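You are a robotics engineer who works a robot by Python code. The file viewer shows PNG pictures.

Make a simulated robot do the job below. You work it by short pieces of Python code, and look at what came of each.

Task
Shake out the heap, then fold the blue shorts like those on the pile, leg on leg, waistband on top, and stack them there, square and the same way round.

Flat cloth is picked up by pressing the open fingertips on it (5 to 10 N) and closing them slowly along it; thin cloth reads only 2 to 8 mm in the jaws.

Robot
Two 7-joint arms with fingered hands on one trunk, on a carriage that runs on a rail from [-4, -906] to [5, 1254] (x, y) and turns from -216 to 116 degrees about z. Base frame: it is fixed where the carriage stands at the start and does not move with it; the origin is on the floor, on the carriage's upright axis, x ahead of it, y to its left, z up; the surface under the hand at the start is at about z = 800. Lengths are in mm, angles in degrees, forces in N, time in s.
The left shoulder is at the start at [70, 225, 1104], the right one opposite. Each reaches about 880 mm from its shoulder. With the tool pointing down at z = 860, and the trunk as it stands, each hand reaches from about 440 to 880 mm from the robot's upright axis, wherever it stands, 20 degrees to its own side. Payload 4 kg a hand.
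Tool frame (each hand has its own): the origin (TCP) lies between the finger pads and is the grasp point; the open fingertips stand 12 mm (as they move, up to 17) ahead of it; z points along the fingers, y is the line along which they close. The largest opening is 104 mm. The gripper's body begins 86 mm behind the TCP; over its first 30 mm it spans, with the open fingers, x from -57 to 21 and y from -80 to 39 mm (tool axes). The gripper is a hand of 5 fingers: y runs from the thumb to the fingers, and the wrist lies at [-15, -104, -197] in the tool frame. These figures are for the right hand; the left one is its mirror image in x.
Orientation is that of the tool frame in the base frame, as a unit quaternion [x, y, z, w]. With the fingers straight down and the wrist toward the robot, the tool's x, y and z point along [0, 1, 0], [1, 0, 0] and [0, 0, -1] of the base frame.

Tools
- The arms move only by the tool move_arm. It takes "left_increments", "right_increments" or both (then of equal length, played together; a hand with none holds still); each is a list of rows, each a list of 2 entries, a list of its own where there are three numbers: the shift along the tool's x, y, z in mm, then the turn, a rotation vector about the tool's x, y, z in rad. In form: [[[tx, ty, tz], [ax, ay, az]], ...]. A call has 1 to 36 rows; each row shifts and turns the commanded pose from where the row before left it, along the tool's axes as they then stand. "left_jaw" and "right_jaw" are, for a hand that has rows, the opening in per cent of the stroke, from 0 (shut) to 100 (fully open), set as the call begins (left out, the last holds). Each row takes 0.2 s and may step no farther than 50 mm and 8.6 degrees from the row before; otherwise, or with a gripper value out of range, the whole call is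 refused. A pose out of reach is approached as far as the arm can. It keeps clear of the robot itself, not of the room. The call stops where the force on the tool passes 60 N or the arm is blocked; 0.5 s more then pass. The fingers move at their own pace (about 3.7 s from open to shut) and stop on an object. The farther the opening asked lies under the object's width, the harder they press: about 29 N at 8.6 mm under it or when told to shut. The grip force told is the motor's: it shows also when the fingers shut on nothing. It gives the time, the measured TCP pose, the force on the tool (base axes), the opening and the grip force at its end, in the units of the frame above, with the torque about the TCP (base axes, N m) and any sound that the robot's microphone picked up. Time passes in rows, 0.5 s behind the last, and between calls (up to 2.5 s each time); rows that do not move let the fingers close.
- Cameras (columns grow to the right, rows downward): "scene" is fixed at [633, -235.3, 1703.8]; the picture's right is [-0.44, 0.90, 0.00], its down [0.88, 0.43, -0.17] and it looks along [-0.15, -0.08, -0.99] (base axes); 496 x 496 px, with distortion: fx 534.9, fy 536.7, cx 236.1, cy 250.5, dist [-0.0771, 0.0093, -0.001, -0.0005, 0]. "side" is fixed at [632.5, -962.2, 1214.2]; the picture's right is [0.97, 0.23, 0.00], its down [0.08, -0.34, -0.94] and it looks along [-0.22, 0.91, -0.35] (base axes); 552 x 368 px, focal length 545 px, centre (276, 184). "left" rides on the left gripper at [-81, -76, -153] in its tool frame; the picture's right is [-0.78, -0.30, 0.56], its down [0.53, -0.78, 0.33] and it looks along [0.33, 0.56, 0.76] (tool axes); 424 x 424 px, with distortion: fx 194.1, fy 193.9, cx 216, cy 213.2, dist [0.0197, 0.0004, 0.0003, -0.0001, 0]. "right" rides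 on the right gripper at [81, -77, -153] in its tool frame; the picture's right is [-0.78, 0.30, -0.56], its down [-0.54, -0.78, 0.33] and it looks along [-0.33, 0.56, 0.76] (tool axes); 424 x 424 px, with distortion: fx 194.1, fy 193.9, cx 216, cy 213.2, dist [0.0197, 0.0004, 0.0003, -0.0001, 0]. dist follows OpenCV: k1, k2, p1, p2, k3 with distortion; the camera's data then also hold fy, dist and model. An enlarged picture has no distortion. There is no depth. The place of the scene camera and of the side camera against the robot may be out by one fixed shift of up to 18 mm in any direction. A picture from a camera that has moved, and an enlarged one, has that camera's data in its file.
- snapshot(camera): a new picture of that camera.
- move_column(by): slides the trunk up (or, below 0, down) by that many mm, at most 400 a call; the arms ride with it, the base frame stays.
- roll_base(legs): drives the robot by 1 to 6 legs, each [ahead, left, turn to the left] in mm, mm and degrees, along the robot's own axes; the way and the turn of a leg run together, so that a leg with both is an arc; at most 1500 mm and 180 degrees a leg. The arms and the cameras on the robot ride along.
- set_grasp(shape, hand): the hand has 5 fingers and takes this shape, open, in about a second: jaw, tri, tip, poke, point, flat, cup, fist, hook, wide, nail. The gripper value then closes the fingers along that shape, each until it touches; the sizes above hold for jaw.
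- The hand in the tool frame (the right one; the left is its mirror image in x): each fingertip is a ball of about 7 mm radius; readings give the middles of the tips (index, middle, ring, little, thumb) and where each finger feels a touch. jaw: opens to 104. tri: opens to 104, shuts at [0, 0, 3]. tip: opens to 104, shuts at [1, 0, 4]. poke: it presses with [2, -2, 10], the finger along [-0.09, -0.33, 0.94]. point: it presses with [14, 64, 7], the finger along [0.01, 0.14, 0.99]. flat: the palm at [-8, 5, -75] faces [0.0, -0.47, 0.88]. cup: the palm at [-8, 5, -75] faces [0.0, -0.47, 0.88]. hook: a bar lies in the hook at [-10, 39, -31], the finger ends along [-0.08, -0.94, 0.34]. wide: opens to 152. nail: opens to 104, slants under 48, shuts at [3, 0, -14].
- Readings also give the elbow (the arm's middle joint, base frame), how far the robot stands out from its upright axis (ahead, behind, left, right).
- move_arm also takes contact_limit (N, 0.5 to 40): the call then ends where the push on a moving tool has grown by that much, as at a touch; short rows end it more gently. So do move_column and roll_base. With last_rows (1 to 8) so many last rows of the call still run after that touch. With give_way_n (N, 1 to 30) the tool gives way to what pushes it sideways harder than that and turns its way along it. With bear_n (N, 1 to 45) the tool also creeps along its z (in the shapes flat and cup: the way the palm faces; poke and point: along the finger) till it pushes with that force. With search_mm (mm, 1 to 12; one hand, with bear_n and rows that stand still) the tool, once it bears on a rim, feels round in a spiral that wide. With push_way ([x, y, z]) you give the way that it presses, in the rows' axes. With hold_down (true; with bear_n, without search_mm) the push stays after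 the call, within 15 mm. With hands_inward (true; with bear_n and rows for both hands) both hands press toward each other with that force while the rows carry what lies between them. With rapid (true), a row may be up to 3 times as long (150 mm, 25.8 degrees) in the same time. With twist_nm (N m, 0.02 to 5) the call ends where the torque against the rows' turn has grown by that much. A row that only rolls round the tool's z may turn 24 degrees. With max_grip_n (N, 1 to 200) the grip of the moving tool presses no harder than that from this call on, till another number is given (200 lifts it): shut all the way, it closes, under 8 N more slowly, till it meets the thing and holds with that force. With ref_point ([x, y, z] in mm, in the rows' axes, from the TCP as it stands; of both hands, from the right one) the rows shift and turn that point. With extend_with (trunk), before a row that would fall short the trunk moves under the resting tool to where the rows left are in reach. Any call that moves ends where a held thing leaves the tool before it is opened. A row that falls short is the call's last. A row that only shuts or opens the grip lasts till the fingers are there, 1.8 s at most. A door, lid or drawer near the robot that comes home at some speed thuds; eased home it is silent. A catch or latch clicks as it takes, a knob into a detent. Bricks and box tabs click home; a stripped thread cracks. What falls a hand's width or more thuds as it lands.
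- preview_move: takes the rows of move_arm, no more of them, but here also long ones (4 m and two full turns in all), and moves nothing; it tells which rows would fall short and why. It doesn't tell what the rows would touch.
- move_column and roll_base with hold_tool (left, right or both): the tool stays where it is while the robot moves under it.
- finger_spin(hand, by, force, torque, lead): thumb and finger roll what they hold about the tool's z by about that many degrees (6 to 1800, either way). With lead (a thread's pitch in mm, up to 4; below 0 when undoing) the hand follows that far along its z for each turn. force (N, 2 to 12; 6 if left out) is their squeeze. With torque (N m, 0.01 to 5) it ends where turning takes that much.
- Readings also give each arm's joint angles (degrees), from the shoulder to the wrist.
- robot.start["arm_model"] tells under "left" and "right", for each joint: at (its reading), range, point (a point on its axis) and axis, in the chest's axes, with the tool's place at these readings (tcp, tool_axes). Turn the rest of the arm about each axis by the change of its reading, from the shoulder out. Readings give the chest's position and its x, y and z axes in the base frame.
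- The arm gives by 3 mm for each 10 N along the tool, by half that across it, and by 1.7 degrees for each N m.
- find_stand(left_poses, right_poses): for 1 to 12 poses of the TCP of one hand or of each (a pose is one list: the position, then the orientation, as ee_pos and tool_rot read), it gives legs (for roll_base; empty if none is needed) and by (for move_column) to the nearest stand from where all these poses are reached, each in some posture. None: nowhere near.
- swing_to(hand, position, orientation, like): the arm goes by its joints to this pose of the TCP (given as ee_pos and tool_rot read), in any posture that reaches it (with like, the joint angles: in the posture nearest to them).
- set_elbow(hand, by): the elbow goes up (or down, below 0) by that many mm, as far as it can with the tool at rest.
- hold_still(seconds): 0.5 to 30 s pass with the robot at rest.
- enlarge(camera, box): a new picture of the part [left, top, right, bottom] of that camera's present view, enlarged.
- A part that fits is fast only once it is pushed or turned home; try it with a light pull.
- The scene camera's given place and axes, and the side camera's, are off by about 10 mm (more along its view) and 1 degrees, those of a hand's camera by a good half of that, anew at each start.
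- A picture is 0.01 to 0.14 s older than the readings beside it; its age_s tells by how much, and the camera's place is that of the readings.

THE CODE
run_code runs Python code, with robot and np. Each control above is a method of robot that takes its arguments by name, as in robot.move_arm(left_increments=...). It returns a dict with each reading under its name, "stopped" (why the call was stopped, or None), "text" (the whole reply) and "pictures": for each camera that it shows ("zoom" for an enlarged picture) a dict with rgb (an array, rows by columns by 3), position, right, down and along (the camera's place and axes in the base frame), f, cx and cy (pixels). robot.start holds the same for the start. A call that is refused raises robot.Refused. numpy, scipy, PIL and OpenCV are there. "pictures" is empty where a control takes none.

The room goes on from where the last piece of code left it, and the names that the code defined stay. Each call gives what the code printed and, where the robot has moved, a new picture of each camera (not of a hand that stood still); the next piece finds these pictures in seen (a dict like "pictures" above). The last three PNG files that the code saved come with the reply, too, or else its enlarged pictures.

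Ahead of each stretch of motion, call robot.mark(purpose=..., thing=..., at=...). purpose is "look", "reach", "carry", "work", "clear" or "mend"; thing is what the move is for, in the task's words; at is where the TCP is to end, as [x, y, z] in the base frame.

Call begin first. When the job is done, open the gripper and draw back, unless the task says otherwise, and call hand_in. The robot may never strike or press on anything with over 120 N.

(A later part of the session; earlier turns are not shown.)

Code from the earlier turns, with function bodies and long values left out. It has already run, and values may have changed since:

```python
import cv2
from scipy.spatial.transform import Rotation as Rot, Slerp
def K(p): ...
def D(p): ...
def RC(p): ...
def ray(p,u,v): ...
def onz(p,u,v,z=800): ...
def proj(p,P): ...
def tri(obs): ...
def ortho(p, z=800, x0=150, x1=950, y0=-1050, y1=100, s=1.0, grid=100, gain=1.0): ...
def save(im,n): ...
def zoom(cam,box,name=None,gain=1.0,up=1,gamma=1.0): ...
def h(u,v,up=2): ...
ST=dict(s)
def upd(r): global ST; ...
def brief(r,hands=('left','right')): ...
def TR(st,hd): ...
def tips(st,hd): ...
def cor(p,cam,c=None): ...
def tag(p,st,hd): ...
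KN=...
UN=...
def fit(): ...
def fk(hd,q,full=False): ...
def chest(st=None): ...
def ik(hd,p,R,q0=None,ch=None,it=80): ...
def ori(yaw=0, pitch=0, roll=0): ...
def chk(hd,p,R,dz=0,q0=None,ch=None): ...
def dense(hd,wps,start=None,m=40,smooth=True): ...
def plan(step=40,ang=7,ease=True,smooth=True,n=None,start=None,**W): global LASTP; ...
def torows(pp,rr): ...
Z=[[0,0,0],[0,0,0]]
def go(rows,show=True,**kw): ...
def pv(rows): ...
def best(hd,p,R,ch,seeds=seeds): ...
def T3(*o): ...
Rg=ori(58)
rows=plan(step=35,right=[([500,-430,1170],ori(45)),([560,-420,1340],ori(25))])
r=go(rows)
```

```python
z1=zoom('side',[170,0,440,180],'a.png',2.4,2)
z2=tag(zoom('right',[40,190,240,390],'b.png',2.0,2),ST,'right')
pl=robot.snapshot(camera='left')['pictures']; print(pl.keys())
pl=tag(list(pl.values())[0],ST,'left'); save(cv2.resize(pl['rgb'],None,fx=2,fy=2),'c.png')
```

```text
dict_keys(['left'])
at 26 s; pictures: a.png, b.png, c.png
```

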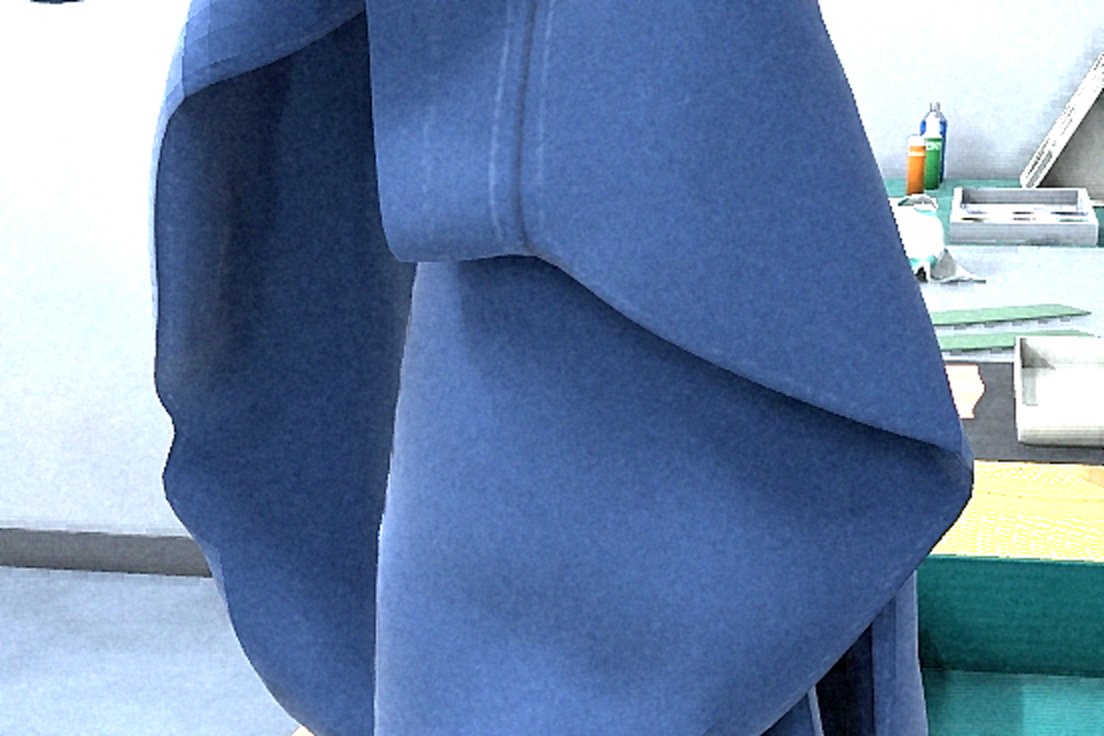

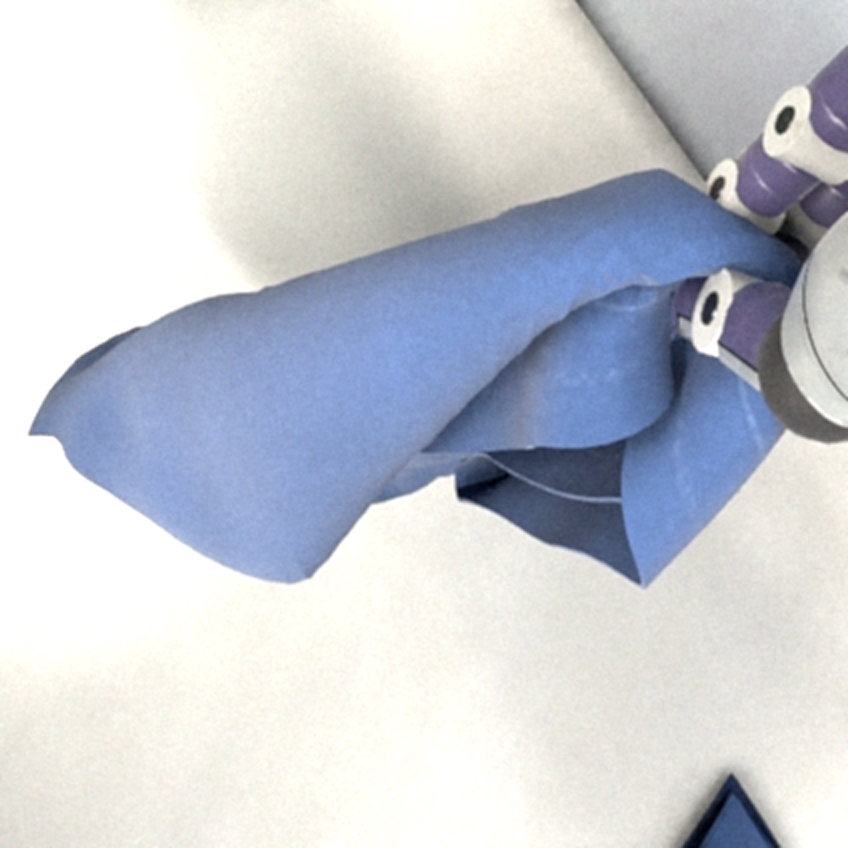

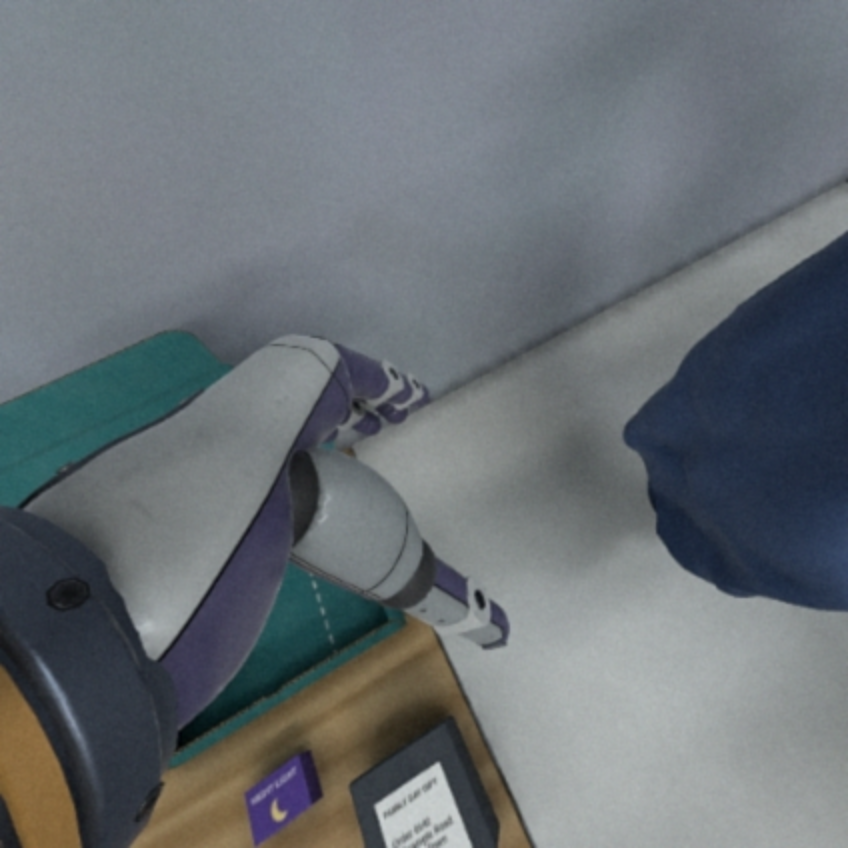

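```python
T3(('side',z1,h(398,260)),('right',z2,h(457,497)))
T3(('side',z1,h(415,262)),('right',z2,h(457,474)))
def epi(pa,ca,uv,pb,cb,ds):
    q=cor(pa,ca); d=ray(q,*uv)
    for t in ds:
        X=q['position']+d*t; print('  ',X.round(),(proj(cor(pb,cb),X)[0]*2).round())
print('corner');epi(z1,'side',h(398,260),z2,'right',range(470,640,20))
print('edge top');epi(z1,'side',h(367,5),z2,'right',range(470,640,20))
print('seam end');epi(z1,'side',h(530,252),z2,'right',range(470,640,20))
print('A side');epi(z1,'side',h(185,97),z2,'right',range(560,760,20))
z3=zoom('scene',[0,70,250,320],'a.png',1.8,2)
z4=tag(zoom('right',[115,250,205,340],'b.png',2.6,2),ST,'right')
z5=zoom('side',[130,100,460,320],'c.png',2.4,2)
```

```text
[ 524. -460. 1140.] [0.2, 0.2]
[ 528. -454. 1139.] [1.0, 1.0]
corner
   [ 539. -518. 1149.] [582. 584.]
   [ 534. -499. 1146.] [541. 555.]
   [ 529. -480. 1143.] [500. 526.]
   [ 525. -461. 1140.] [458. 496.]
   [ 520. -441. 1138.] [416. 466.]
   [ 515. -422. 1135.] [373. 436.]
   [ 511. -403. 1132.] [330. 405.]
   [ 506. -384. 1129.] [286. 374.]
   [ 501. -364. 1127.] [242. 342.]
edge top
   [ 533. -516. 1198.] [623. 607.]
   [ 528. -496. 1198.] [578. 575.]
   [ 523. -477. 1197.] [532. 542.]
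   [ 518. -458. 1196.] [485. 509.]
   [ 513. -438. 1196.] [437. 474.]
   [ 508. -419. 1195.] [387. 438.]
   [ 503. -399. 1195.] [336. 401.]
   [ 498. -380. 1194.] [283. 363.]
   [ 493. -361. 1193.] [229. 324.]
seam end
   [ 565. -513. 1150.] [621. 519.]
   [ 562. -493. 1147.] [584. 488.]
   [ 558. -474. 1144.] [547. 457.]
   [ 555. -454. 1142.] [510. 426.]
   [ 551. -435. 1139.] [472. 395.]
   [ 548. -415. 1136.] [434. 364.]
   [ 544. -396. 1134.] [396. 332.]
   [ 540. -376. 1131.] [357. 300.]
   [ 537. -357. 1128.] [318. 267.]
A side
   [ 468. -442. 1175.] [306. 594.]
   [ 462. -423. 1174.] [248. 563.]
   [ 456. -404. 1172.] [187. 531.]
   [ 449. -385. 1171.] [125. 498.]
   [ 443. -366. 1170.] [ 60. 465.]
   [ 436. -348. 1168.] [ -7. 429.]
   [ 430. -329. 1167.] [-77. 393.]
   [ 423. -310. 1166.] [-149.  355.]
   [ 417. -291. 1164.] [-224.  316.]
   [ 411. -272. 1163.] [-301.  275.]
at 29 s; pictures: a.png, b.png, c.png
```

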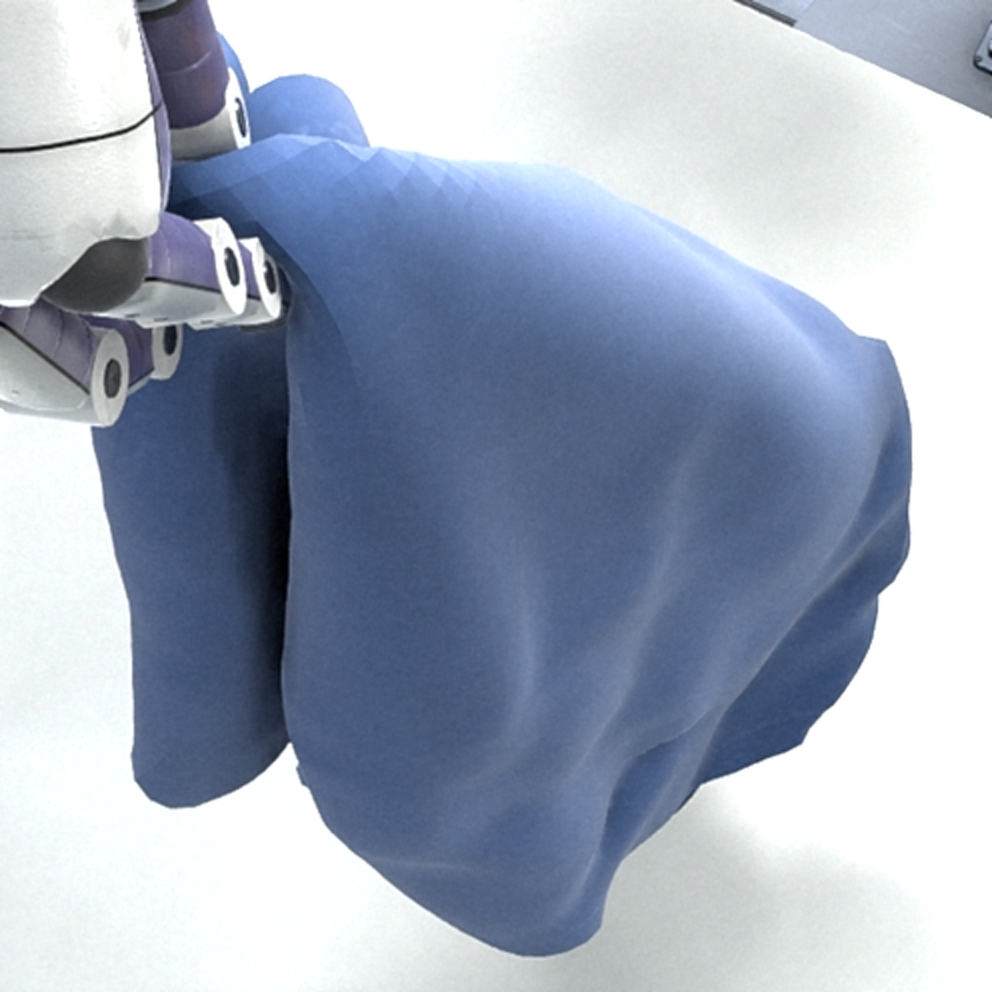

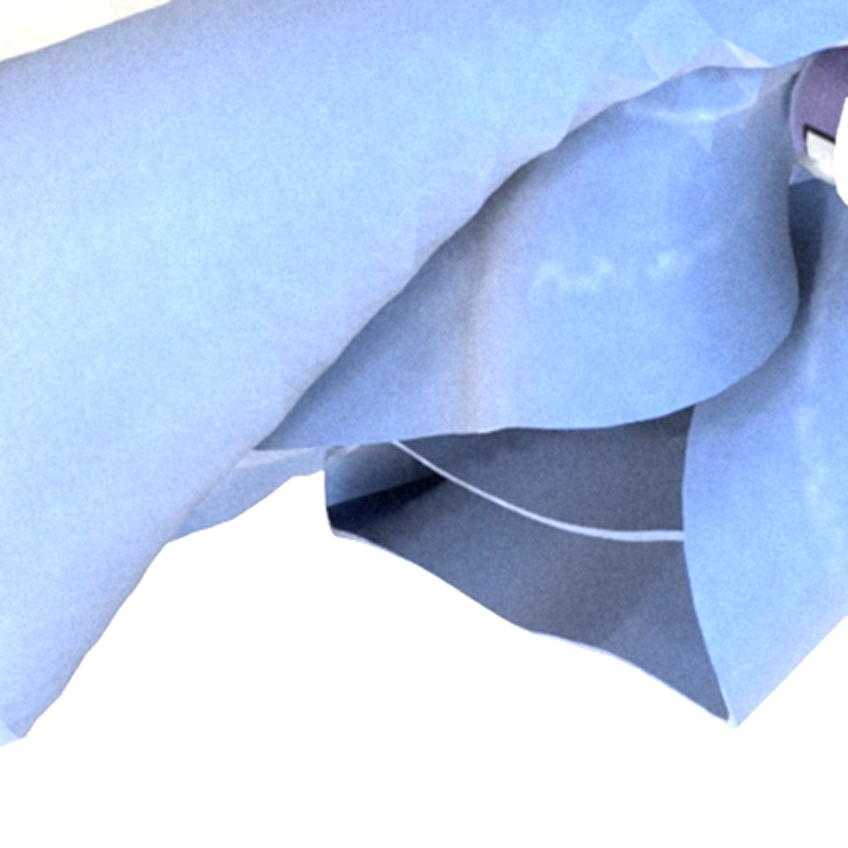

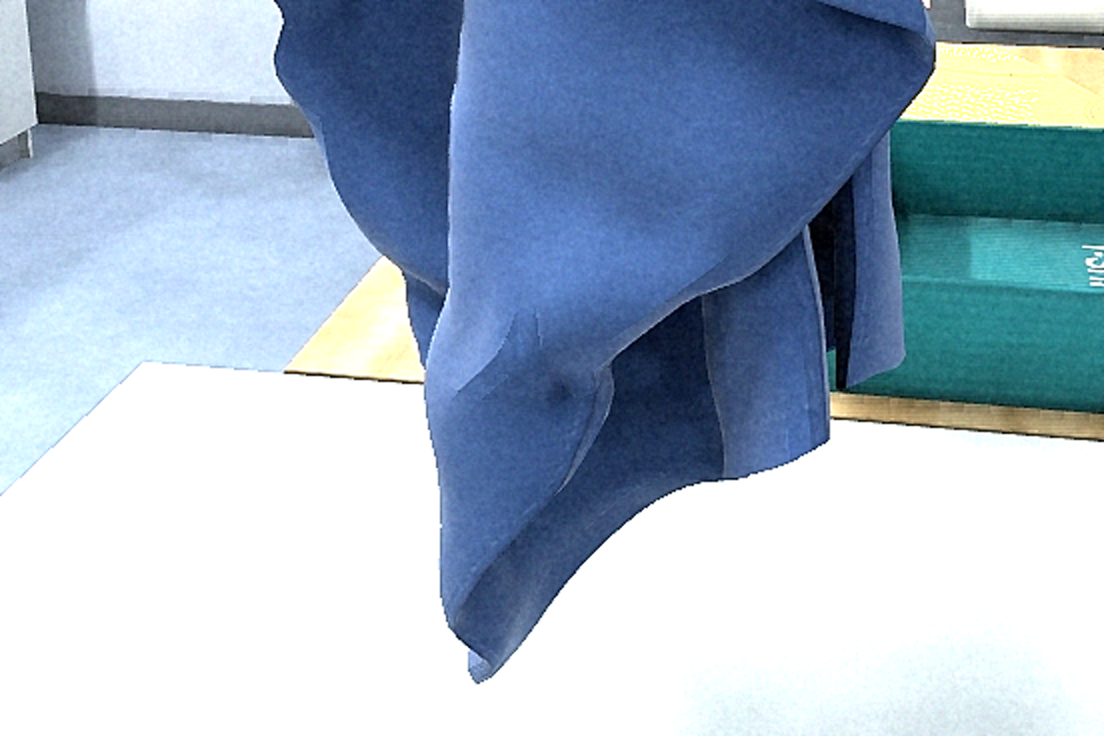

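```python
def frame(z,y):
    z=np.array(z,float);z/=np.linalg.norm(z);y=np.array(y,float);y-=z*(y@z);y/=np.linalg.norm(y)
    return Rot.from_matrix(np.c_[np.cross(y,z),y,z])
def dirv(a,el=0): a=np.radians(a);el=np.radians(el); return np.array([np.cos(a)*np.cos(el),np.sin(a)*np.cos(el),np.sin(el)])
for rot in (-40,-55,-70):
    pr=np.array([640,-440,1340.]); chk('right',pr,ori(25+rot))
    Cc=pr+Rot.from_euler('z',rot,degrees=True).apply([-35,-41,-200]); Rl=frame(dirv(rot),dirv(rot+90))
    chk('left',Cc+dirv(rot)*20+[0,0,20],Rl); chk('left',Cc-dirv(rot)*70+[0,0,20],Rl)
```

```text
right [ 640. -440. 1340.] dz 0 q [123.   5. -96.  61.  85. -91.  69.] err 0 0 margin 24 elbow [ 357. -682. 1456.]
left [ 602. -462. 1160.] dz 0 q [ 17.  -3. -35. 115. -40. -52. 126.] err 0 0 margin 20 elbow [ 184. -252.  954.]
left [ 533. -404. 1160.] dz 0 q [  5.   2. -30. 131. -35. -52. 118.] err 0 0 margin 13 elbow [ 112. -223.  936.]
right [ 640. -440. 1340.] dz 0 q [ 125.   -1. -102.   54.   89.  -96.   79.] err 0 0 margin 19 elbow [ 350. -647. 1465.]
left [ 598. -451. 1160.] dz 0 q [ 17.   4. -27. 118. -10. -43. 109.] err 0 0 margin 26 elbow [ 184. -208.  954.]
left [ 546. -378. 1160.] dz 0 q [  7.  12. -18. 131.   2. -43. 103.] err 0 0 margin 13 elbow [ 127. -158.  945.]
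right [ 640. -440. 1340.] dz 0 q [ 126.   -8. -109.   43.   93. -102.   87.] err 0 0 margin 13 elbow [ 344. -606. 1464.]
left [ 596. -440. 1160.] dz 0 q [ 22.  17. -26. 115.  23. -35.  96.] err 0 0 margin 29 elbow [ 207. -134.  976.]
left [ 566. -355. 1160.] dz 0 q [ 15.  31. -18. 122.  36. -31.  94.] err 0 0 margin 22 elbow [161. -53. 994.]
at 29 s; pictures: none, as the robot has not moved
```

```python
rot=-68
for pr in ([640,-440,1315.],[640,-480,1315.],[680,-460,1315.]):
    pr=np.array(pr); chk('right',pr,ori(25+rot))
    Cc=pr+Rot.from_euler('z',rot,degrees=True).apply([-35,-41,-200]); Rl=frame(dirv(rot+25),dirv(rot+115))
    chk('left',Cc+dirv(rot)*20+[0,0,20],Rl); chk('left',Cc-dirv(rot+35)*80+[0,0,20],Rl)
pr=np.array([670,-450,1315.]); Cc=pr+Rot.from_euler('z',rot,degrees=True).apply([-35,-41,-200])
pre=Cc-dirv(rot+40)*85+[0,0,20]; print(Cc,pre)
rows=plan(step=30,ang=6,right=[([620,-435,1330],ori(-10)),(pr,ori(25+rot))],left=[([530,-250,1190],Slerp([0,1],Rot.concatenate([TR(ST,'left')[1],Rl]))(0.6)),(pre,Rl)])
pv(rows)
q=None
for p_,r_ in zip(*LASTP['left']): q=chk('left',p_,r_,q0=q)
```

```text
right [ 640. -440. 1315.] dz 0 q [ 124.   -5. -108.   50.   92.  -99.   90.] err 0 0 margin 16 elbow [ 351. -622. 1459.]
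left [ 596. -441. 1135.] dz 0 q [ 12.  -1. -29. 116. -34. -44. 121.] err 0 0 margin 22 elbow [ 153. -242.  944.]
left [ 522. -379. 1135.] dz 0 q [ -2.   4. -24. 133. -26. -43. 113.] err 0 0 margin 11 elbow [  72. -208.  933.]
right [ 640. -480. 1315.] dz 0 q [ 126.    1. -109.   58.   92.  -98.   91.] err 0 0 margin 17 elbow [ 349. -663. 1468.]
left [ 596. -481. 1135.] dz 0 q [ 14.  -4. -35. 112. -41. -47. 126.] err 0 0 margin 19 elbow [ 166. -257.  949.]
left [ 522. -419. 1135.] dz 0 q [ -0.   1. -31. 130. -35. -46. 118.] err 0 0 margin 14 elbow [  83. -226.  933.]
right [ 680. -460. 1315.] dz 0 q [ 119.   -8. -103.   38.   83.  -99.   81.] err 0 0 margin 15 elbow [ 364. -609. 1431.]
left [ 636. -461. 1135.] dz 0 q [ 18.  -3. -30. 107. -35. -43. 124.] err 0 0 margin 20 elbow [ 189. -254.  956.]
left [ 562. -399. 1135.] dz 0 q [  5.   2. -25. 125. -28. -43. 115.] err 0 0 margin 19 elbow [ 113. -221.  936.]
[ 618.87423119 -432.90743542 1115.        ] [ 543.8236858  -393.00235258 1135.        ]
16 rows: every row is in reach
left fingertips at the last pose, as now bent (base frame): [[585.0, -352.0, 1142.0], [586.0, -352.0, 1125.0], [584.0, -349.0, 1108.0], [568.0, -338.0, 1093.0], [504.0, -437.0, 1136.0]]
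right fingertips at the last pose, as now bent (base frame): [[675.0, -446.0, 1311.0], [662.0, -457.0, 1311.0], [651.0, -470.0, 1315.0], [643.0, -482.0, 1327.0], [660.0, -441.0, 1313.0]]
left [ 581. -130. 1239.] dz 0 q [ 81.  64. -54.  90.  97. -76.  23.] err 0 0 margin 39 elbow [ 227.   76. 1261.]
left [ 576. -136. 1237.] dz 0 q [ 81.  67. -55.  93.  98. -72.  26.] err 0 0 margin 43 elbow [ 216.   82. 1260.]
left [ 567. -148. 1231.] dz 0 q [ 76.  70. -52.  99.  98. -66.  32.] err 0 0 margin 45 elbow [ 197.   90. 1252.]
left [ 559. -161. 1226.] dz 0 q [ 70.  73. -49. 105.  96. -60.  39.] err 0 0 margin 39 elbow [ 179.   96. 1246.]
left [ 552. -174. 1221.] dz 0 q [ 64.  75. -46. 110.  93. -53.  46.] err 0 0 margin 34 elbow [ 162.  101. 1242.]
left [ 545. -187. 1215.] dz 0 q [ 59.  78. -44. 115.  89. -46.  55.] err 0 0 margin 29 elbow [ 146.  105. 1242.]
left [ 539. -201. 1210.] dz 0 q [ 55.  80. -44. 120.  82. -40.  66.] err 0 0 margin 24 elbow [ 134.  108. 1243.]
left [ 535. -215. 1204.] dz 0 q [ 51.  81. -44. 125.  70. -34.  80.] err 0 0 margin 19 elbow [ 127.  109. 1242.]
left [ 532. -229. 1199.] dz 0 q [ 43.  80. -39. 129.  55. -33.  96.] err 0 0 margin 15 elbow [ 126.  108. 1233.]
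left [ 530. -243. 1193.] dz 0 q [ 27.  73. -24. 132.  43. -37. 105.] err 0 0 margin 12 elbow [ 130.   99. 1188.]
left [ 530. -261. 1186.] dz 0 q [ 16.  54. -10. 135.  37. -49.  98.] err 0 0 margin 9 elbow [ 140.   50. 1085.]
left [ 530. -283. 1177.] dz 0 q [ 12.  36.  -6. 137.  28. -56.  92.] err 0 0 margin 7 elbow [ 143.  -25. 1008.]
left [ 531. -307. 1168.] dz 0 q [  9.  23.  -7. 137.  18. -57.  89.] err 0 0 margin 7 elbow [135. -94. 966.]
left [ 533. -331. 1159.] dz 0 q [  6.  15. -11. 137.   7. -54.  92.] err 0 0 margin 7 elbow [ 121. -141.  947.]
left [ 536. -355. 1149.] dz 0 q [  4.   9. -17. 135.  -6. -50.  98.] err 0 0 margin 9 elbow [ 108. -174.  939.]
left [ 541. -380. 1140.] dz 0 q [  2.   5. -22. 131. -20. -45. 108.] err 0 0 margin 13 elbow [  97. -205.  935.]
left [ 544. -393. 1135.] dz 0 q [  1.   2. -24. 129. -27. -43. 113.] err 0 0 margin 15 elbow [  94. -221.  934.]
at 29 s; pictures: scene, side
```

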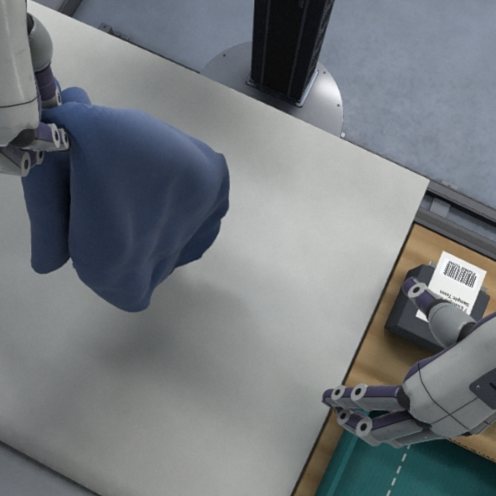

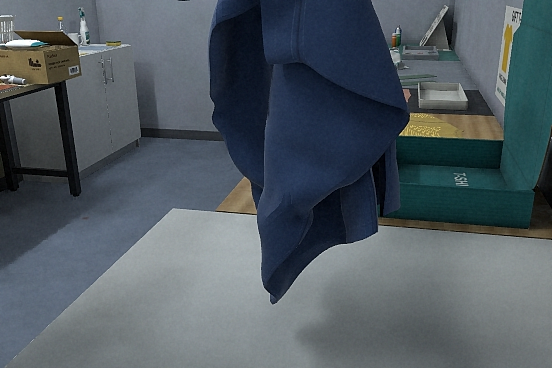

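```python
pr=np.array([685,-450,1318.]); Cc=pr+Rot.from_euler('z',rot,degrees=True).apply([-35,-41,-200])
pre=Cc-dirv(rot+45)*90+[0,0,20]; print(Cc,pre)
rows=plan(step=28,ang=5.5,right=[([630,-435,1330],ori(-12)),(pr,ori(25+rot))],left=[([535,-260,1190],Slerp([0,1],Rot.concatenate([TR(ST,'left')[1],Rl]))(0.55)),(pre,Rl)])
robot.mark(purpose='reach',thing='waistband corner of the blue shorts',at=list(Cc+[0,0,20]))
r=go(rows,left_jaw=40)
```

```text
[ 633.87423119 -432.90743542 1118.        ] [ 551.02879438 -397.74163386 1138.        ]
t 32.7 stopped: None
  right [685.2, -449.9, 1318.1] [0.916, 0.4, 0.002, -0.002] F [0.1, 0.1, -2.1] gap 0.0 gf 29.0 q [114.2, -10.7, -89.0, 31.2, 67.9, -102.9, 77.2]
  left [550.7, -397.6, 1138.0] [0.26, 0.659, -0.258, 0.657] F [0.7, 0.1, 1.2] gap 40.6 gf 0.1 q [18.3, 23.7, -43.8, 127.5, -35.0, -59.0, 144.1]
   left joints allow a turn about the tool's z of [300.0, -110.0]
   right joints allow a turn about the tool's z of [0.0, -110.0]
at 33 s; pictures: scene, right, left, side
```

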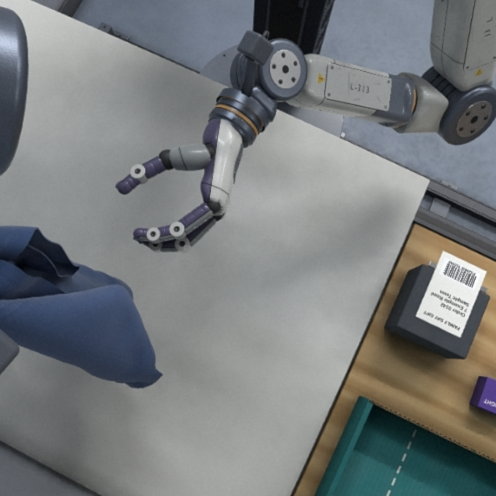

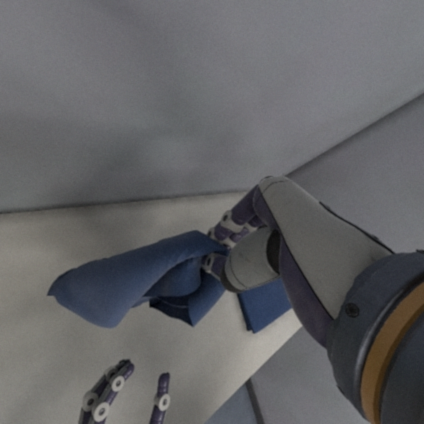

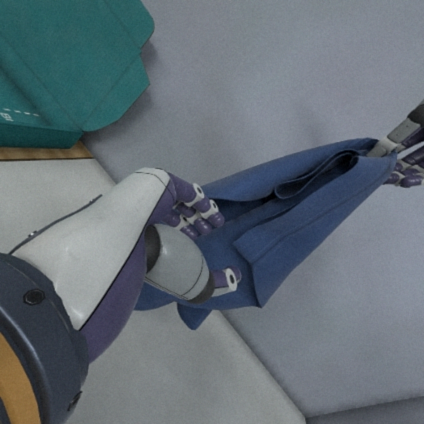

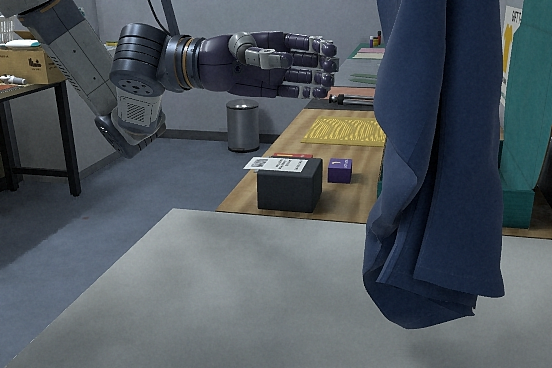

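```python
z1=tag(zoom('left',[185,115,385,315],'a.png',2.4,2),ST,'left')
z2=zoom('side',[290,0,520,153],'b.png',2.4,2)
z3=tag(zoom('right',[60,230,240,410],'c.png',2.4,2),ST,'right')
```

```text
at 35 s; pictures: a.png, b.png, c.png
```

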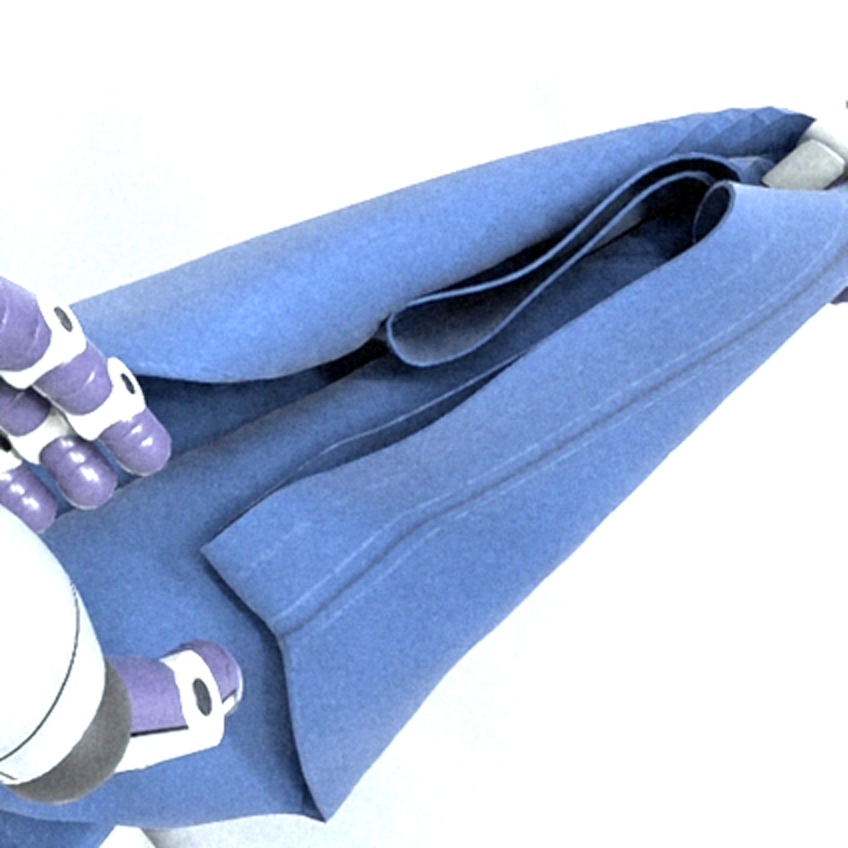

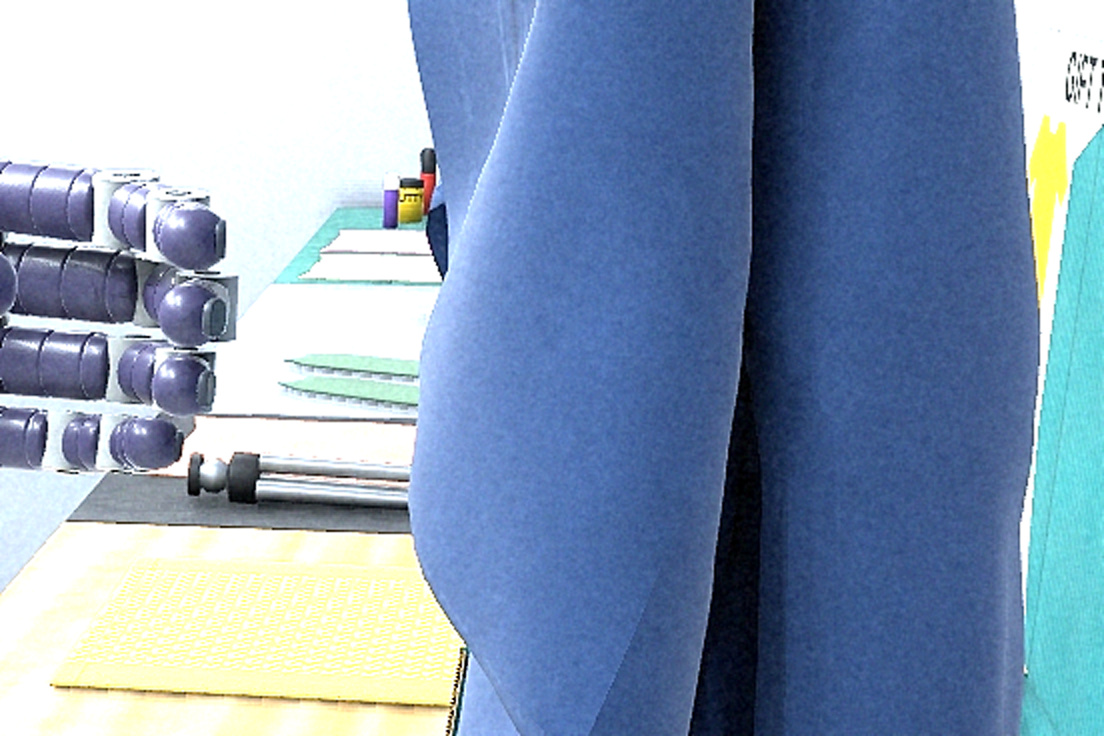

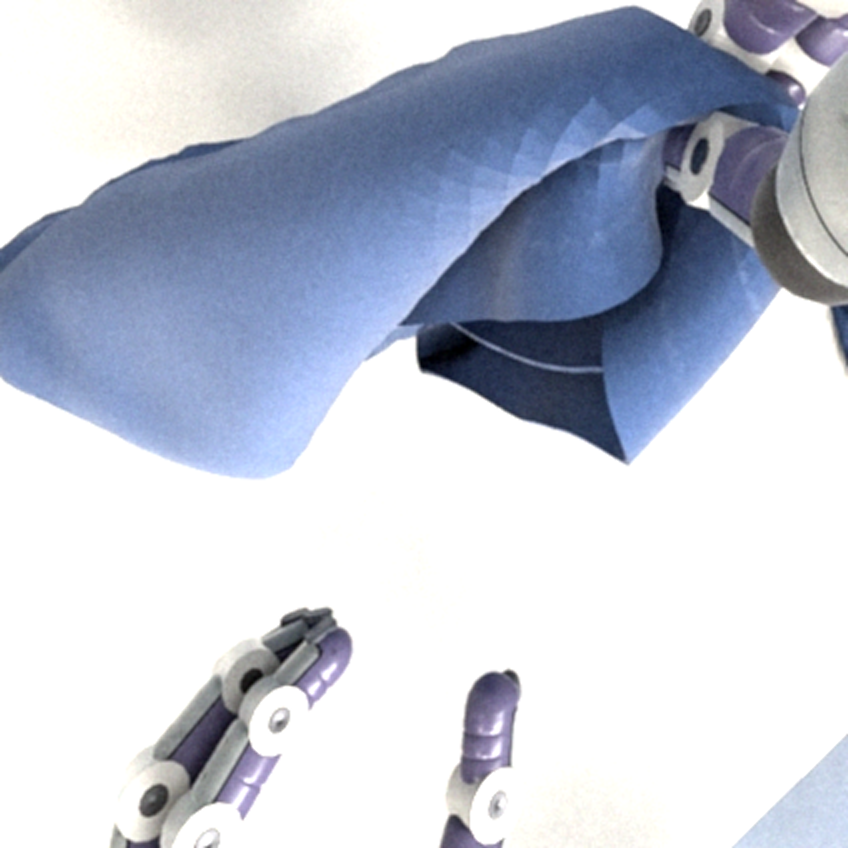

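```python
C_=T3(('left',z1,h(203,549)),('right',z3,h(420,370)))
T3(('left',z1,h(300,478)),('right',z3,h(470,392)))
print('in side',proj(cor(z2,'side'),C_)*2)
print('outer edge');epi(z1,'left',h(300,478),z3,'right',range(200,290,10))
print('inner edge');epi(z1,'left',h(340,442),z3,'right',range(220,300,10))
print('seam end');epi(z1,'left',h(280,637),z2,'side',range(230,320,10))
print('seam hi');epi(z1,'left',h(520,470),z2,'side',range(230,320,10))
print('legfold');epi(z1,'left',h(200,450),z3,'right',range(240,360,15))
print('A');epi(z1,'left',h(388,330),z3,'right',range(200,300,10))
print(tips(ST,'left').round()); print(proj(cor(z3,'right'),tips(ST,'left'))*2); print(proj(cor(z1,'left'),tips(ST,'left'))*2)
```

```text
[ 633. -430. 1117.] [3.0, 3.0]
[ 627. -428. 1159.] [6.6, 6.6]
in side [[445.25585718 409.14113967]]
outer edge
   [ 575. -405. 1169.] [428. 629.]
   [ 584. -408. 1167.] [427. 586.]
   [ 594. -411. 1165.] [427. 544.]
   [ 603. -414. 1163.] [426. 503.]
   [ 612. -417. 1161.] [426. 465.]
   [ 622. -420. 1159.] [425. 427.]
   [ 631. -423. 1157.] [425. 391.]
   [ 640. -426. 1155.] [424. 356.]
   [ 650. -429. 1153.] [424. 323.]
inner edge
   [ 597. -409. 1179.] [432. 544.]
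   [ 606. -412. 1177.] [431. 502.]
   [ 616. -415. 1176.] [431. 461.]
   [ 625. -418. 1174.] [431. 422.]
   [ 635. -421. 1173.] [430. 384.]
   [ 644. -424. 1171.] [430. 347.]
   [ 654. -427. 1170.] [430. 312.]
   [ 663. -429. 1168.] [429. 278.]
seam end
   [ 584. -443. 1138.] [200. 309.]
   [ 592. -447. 1135.] [240. 329.]
   [ 601. -451. 1132.] [281. 350.]
   [ 609. -455. 1128.] [322. 371.]
   [ 618. -459. 1125.] [364. 392.]
   [ 626. -464. 1122.] [406. 414.]
   [ 635. -468. 1119.] [450. 436.]
   [ 643. -472. 1116.] [494. 458.]
   [ 652. -476. 1112.] [539. 481.]
seam hi
   [ 598. -440. 1211.] [287. -82.]
   [ 608. -444. 1211.] [334. -82.]
   [ 617. -448. 1211.] [382. -83.]
   [ 626. -453. 1211.] [431. -83.]
   [ 635. -457. 1211.] [481. -84.]
   [ 644. -461. 1211.] [532. -84.]
   [ 653. -465. 1211.] [585. -84.]
   [ 662. -469. 1211.] [639. -85.]
   [ 671. -473. 1211.] [694. -85.]
legfold
   [ 613. -395. 1142.] [333. 493.]
   [ 627. -398. 1138.] [329. 438.]
   [ 641. -401. 1133.] [326. 387.]
   [ 655. -404. 1129.] [323. 338.]
   [ 669. -407. 1124.] [319. 291.]
   [ 683. -410. 1120.] [316. 247.]
   [ 697. -413. 1116.] [313. 205.]
   [ 711. -416. 1111.] [311. 165.]
A
   [ 584. -388. 1204.] [393. 668.]
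   [ 594. -391. 1204.] [391. 618.]
   [ 604. -393. 1204.] [390. 570.]
   [ 613. -395. 1203.] [388. 523.]
   [ 623. -397. 1203.] [386. 478.]
   [ 633. -399. 1203.] [385. 434.]
   [ 643. -401. 1202.] [383. 391.]
   [ 652. -403. 1202.] [382. 349.]
   [ 662. -406. 1202.] [380. 309.]
   [ 672. -408. 1201.] [379. 269.]
[[ 572. -380. 1144.]
 [ 572. -380. 1127.]
 [ 570. -377. 1111.]
 [ 562. -368. 1096.]
 [ 533. -421. 1137.]]
[[314.11295144 674.95273988]
 [303.13214339 656.72631324]
 [283.24266022 658.38533059]
 [249.37547138 690.99876112]
 [483.56590071 718.49095261]]
[[149.59375245 451.34909027]
 [ 95.21310968 488.53433094]
 [ 37.58671712 512.47392863]
 [-40.90667204 528.1985655 ]
 [208.99774211 693.61644021]]
at 35 s; pictures: none, as the robot has not moved
```

```python
tl=tips(ST,'left')
print('side',(proj(cor(z2,'side'),tl)*2).round())
z4=zoom('scene',[0,150,170,320],'a.png',1.8,2)
print('scene',(proj(cor(z4,'scene'),tl)*2).round(), (proj(cor(z4,'scene'),C_)*2).round())
z5=tag(zoom('left',[185,115,385,315],'b.png',2.4,2),ST,'left')
z6=tag(zoom('right',[60,230,240,410],'c.png',2.4,2),ST,'right')
print(z3['position'],z6['position'],z3['along'],z6['along'],z3['f'],z3['cx'],z3['cy'])
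print(proj(cor(z6,'right'),tips(ST,'right'))*2)
```

```text
side [[184. 239.]
 [183. 319.]
 [174. 385.]
 [144. 445.]
 [-27. 293.]]
scene [[825. 494.]
 [839. 512.]
 [874. 524.]
 [943. 523.]
 [733. 229.]] [[475. 686.]]
[ 684.3 -339.4 1471.4] [ 684.3 -339.4 1471.4] [ 0.1771 -0.6215 -0.7631] [ 0.1771 -0.6215 -0.7631] 462.5 366.8 -37.8
[[687.54073537  79.64022238]
 [742.50590533 125.03777552]
 [809.71301369 155.38911234]
 [907.06372954 166.2578304 ]
 [695.51249076 156.62361472]]
at 35 s; pictures: a.png, b.png, c.png
```

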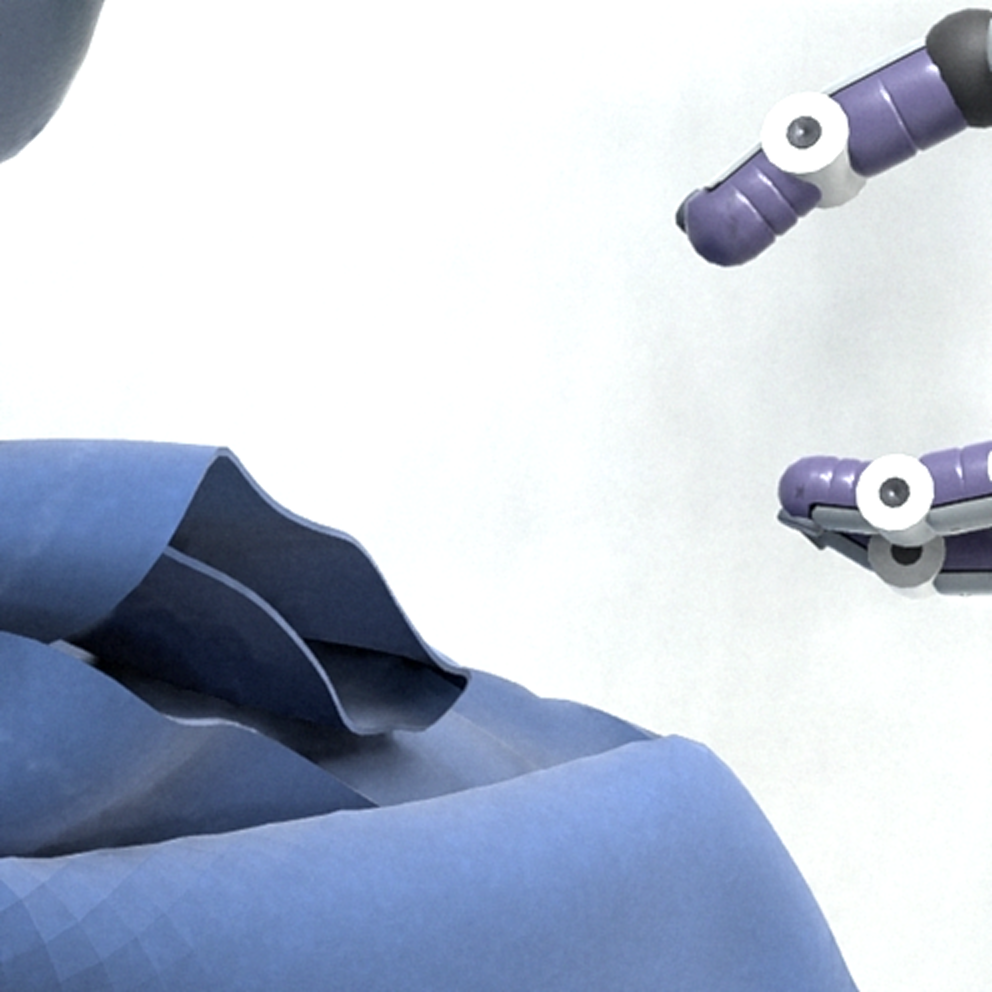

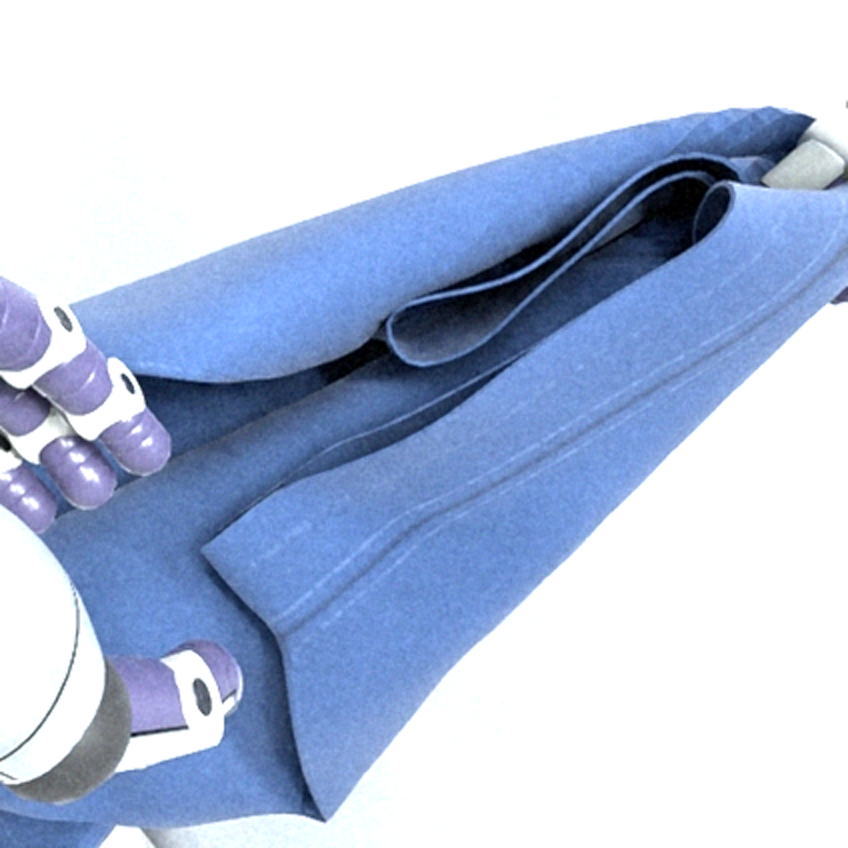

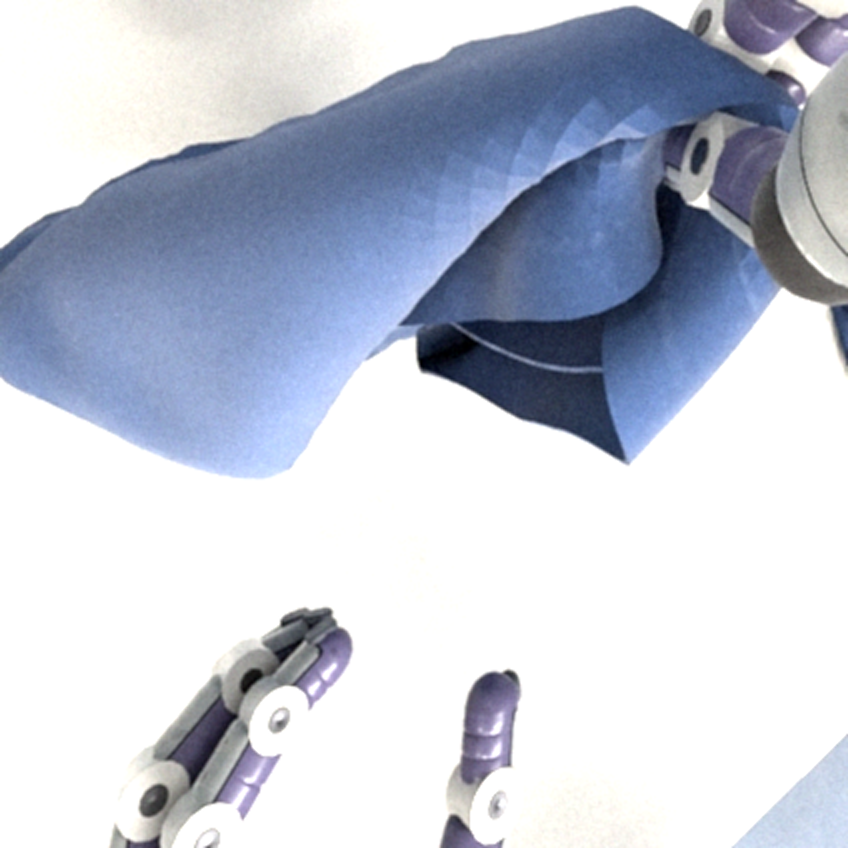

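```python
KN+=[(tl[0],'side',z2,h(188,237)),(tl[1],'side',z2,h(190,312)),(tl[2],'side',z2,h(184,385)),(tl[0],'scene',z4,h(810,487)),(tl[4],'scene',z4,h(728,226)),
(tl[4],'right',z6,h(493,697)),(tl[0],'right',z6,h(328,652)),(tl[0],'left',z5,h(143,445)),(tl[1],'left',z5,h(88,480)),(tl[4],'left',z5,h(210,672))]
UN['C']=[('left',z5,h(203,549)),('right',z6,h(420,370)),('scene',z4,h(468,672))]
UN['ft2']=[('left',z5,h(733,184)),('right',z6,h(628,463)),('scene',z4,h(225,450))]
UN['wb']=[('left',z5,h(415,430)),('right',z6,h(520,418)),('scene',z4,h(345,535))]
fit()
print('inner bulge');epi(z4,'scene',h(360,730),z5,'left',range(560,650,10))
print('inner bulge2');epi(z4,'scene',h(420,728),z5,'left',range(560,650,10))
print('leg fold');epi(z4,'scene',h(450,712),z5,'left',range(560,760,20))
print('hip');epi(z4,'scene',h(690,738),z5,'left',range(540,640,20))
```

```text
scene [ 0.21  0.08 -3.27 -0.22  0.19 -0.39]
side [17.02 -6.23 -1.34 -0.28  0.89 -0.72]
left [ 7.24 -0.02 -1.28  0.82 -0.12  0.34]
right [ 0.23 -3.25 -8.81 -0.01  0.36  0.29]
foldtop [ 486.5 -490.5  828.1] [2.9 2.4 1.6 1. ]
T [ 500.4 -462.   855.5] [0.6 0.6 1.1]
hem [ 397.1 -460.2  817.6] [0.8 0.6 0.8 0.6]
legcorner [ 567.5 -248.1  807.3] [0.7 0.8 0.8 0.6]
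near [ 276.1 -353.9  805.9] [1.2 0.5 1.3]
foldlow [ 498.3 -494.1  814.1] [0.2 0.2]
tc [225.7 -54.6 799.1] [0.4 0.4]
tf [941.  -56.3 797.5] [0.3 0.3]
C [ 630.2 -430.3 1117.6] [0.6 0.6 1. ]
ft2 [ 620.3 -418.2 1289.7] [1.7 1.7 1.6]
wb [ 619.  -431.9 1195.9] [3.9 1.9 2.8]
side [0.4 0.1 0.1]
side [ 1.7 -0.1 -0.1]
scene [ 0.8 -1.9  0.8]
scene [-1.5 -1.   0.3]
left [4.5 1.  0.8]
right [ 3.2 -0.4  0.5]
right [-0.  -0.4  0.1]
side [-0.3 -0.1  0.1]
scene [ 0.1 -0.7  0.2]
scene [ 0.3 -0.3 -0.1]
side [0.2 0.  0.1]
side [-0.3 -0.2 -1. ]
side [-1.  -0.1  0.3]
scene [-0.3  1.8 -0.5]
scene [-0.1  0.   0. ]
right [-0.3  0.6 -0. ]
right [-0.7  0.8  0.1]
left [0.3 0.9 0.4]
left [0.2 0.2 0.3]
left [-1.   0.1 -2. ]
table 798.8806431297105
inner bulge
   [ 648. -424. 1174.] [340. 426.]
   [ 648. -428. 1164.] [321. 450.]
   [ 649. -431. 1155.] [302. 472.]
   [ 649. -435. 1145.] [285. 494.]
   [ 649. -438. 1136.] [267. 516.]
   [ 649. -441. 1127.] [250. 536.]
   [ 650. -445. 1117.] [234. 557.]
   [ 650. -448. 1108.] [218. 576.]
   [ 650. -451. 1098.] [202. 596.]
inner bulge2
   [ 643. -416. 1171.] [317. 416.]
   [ 643. -419. 1161.] [298. 439.]
   [ 644. -423. 1152.] [279. 462.]
   [ 644. -426. 1142.] [261. 484.]
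   [ 644. -429. 1133.] [243. 506.]
   [ 644. -432. 1123.] [226. 527.]
   [ 644. -436. 1114.] [209. 548.]
   [ 644. -439. 1104.] [193. 568.]
   [ 645. -442. 1095.] [177. 588.]
leg fold
   [ 638. -413. 1170.] [309. 414.]
   [ 639. -419. 1151.] [270. 462.]
   [ 639. -426. 1132.] [234. 506.]
   [ 639. -432. 1113.] [199. 549.]
   [ 639. -439. 1094.] [166. 589.]
   [ 639. -445. 1075.] [134. 628.]
   [ 640. -451. 1056.] [104. 664.]
   [ 640. -458. 1037.] [ 75. 699.]
   [ 640. -464. 1018.] [ 48. 732.]
   [ 640. -470.  999.] [ 22. 764.]
hip
   [ 624. -371. 1178.] [249. 296.]
   [ 624. -376. 1159.] [205. 348.]
   [ 624. -381. 1139.] [163. 398.]
   [ 623. -386. 1120.] [123. 445.]
   [ 623. -391. 1100.] [ 85. 490.]
at 35 s; pictures: none, as the robot has not moved
```

```python
Rl=frame(dirv(-50),dirv(40))
rows=plan(step=18,left=[([600,-410,1138],frame(dirv(-45),dirv(45))),([633,-428,1139],frame(dirv(-47),dirv(43))),([638,-456,1140],Rl)])
robot.mark(purpose='reach',thing='waistband corner of the blue shorts',at=[638,-456,1140])
r=go(rows)
z1=tag(zoom('left',[150,140,330,320],'a.png',2.4,2),ST,'left')
z4=zoom('scene',[0,180,170,350],'b.png',1.8,2)
z3=tag(zoom('right',[60,230,240,410],'c.png',2.4,2),ST,'right')
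```

```text
t 37.6 stopped: None
  left [637.9, -455.0, 1141.5] [0.296, 0.639, -0.299, 0.643] F [0.7, 0.2, 1.1] gap 40.6 gf 0.2 q [31.8, 17.4, -45.8, 108.3, -27.1, -48.1, 145.2]
   left joints allow a turn about the tool's z of [50.0, -120.0]
at 40 s; pictures: scene, left, side, a.png, b.png, c.png
```

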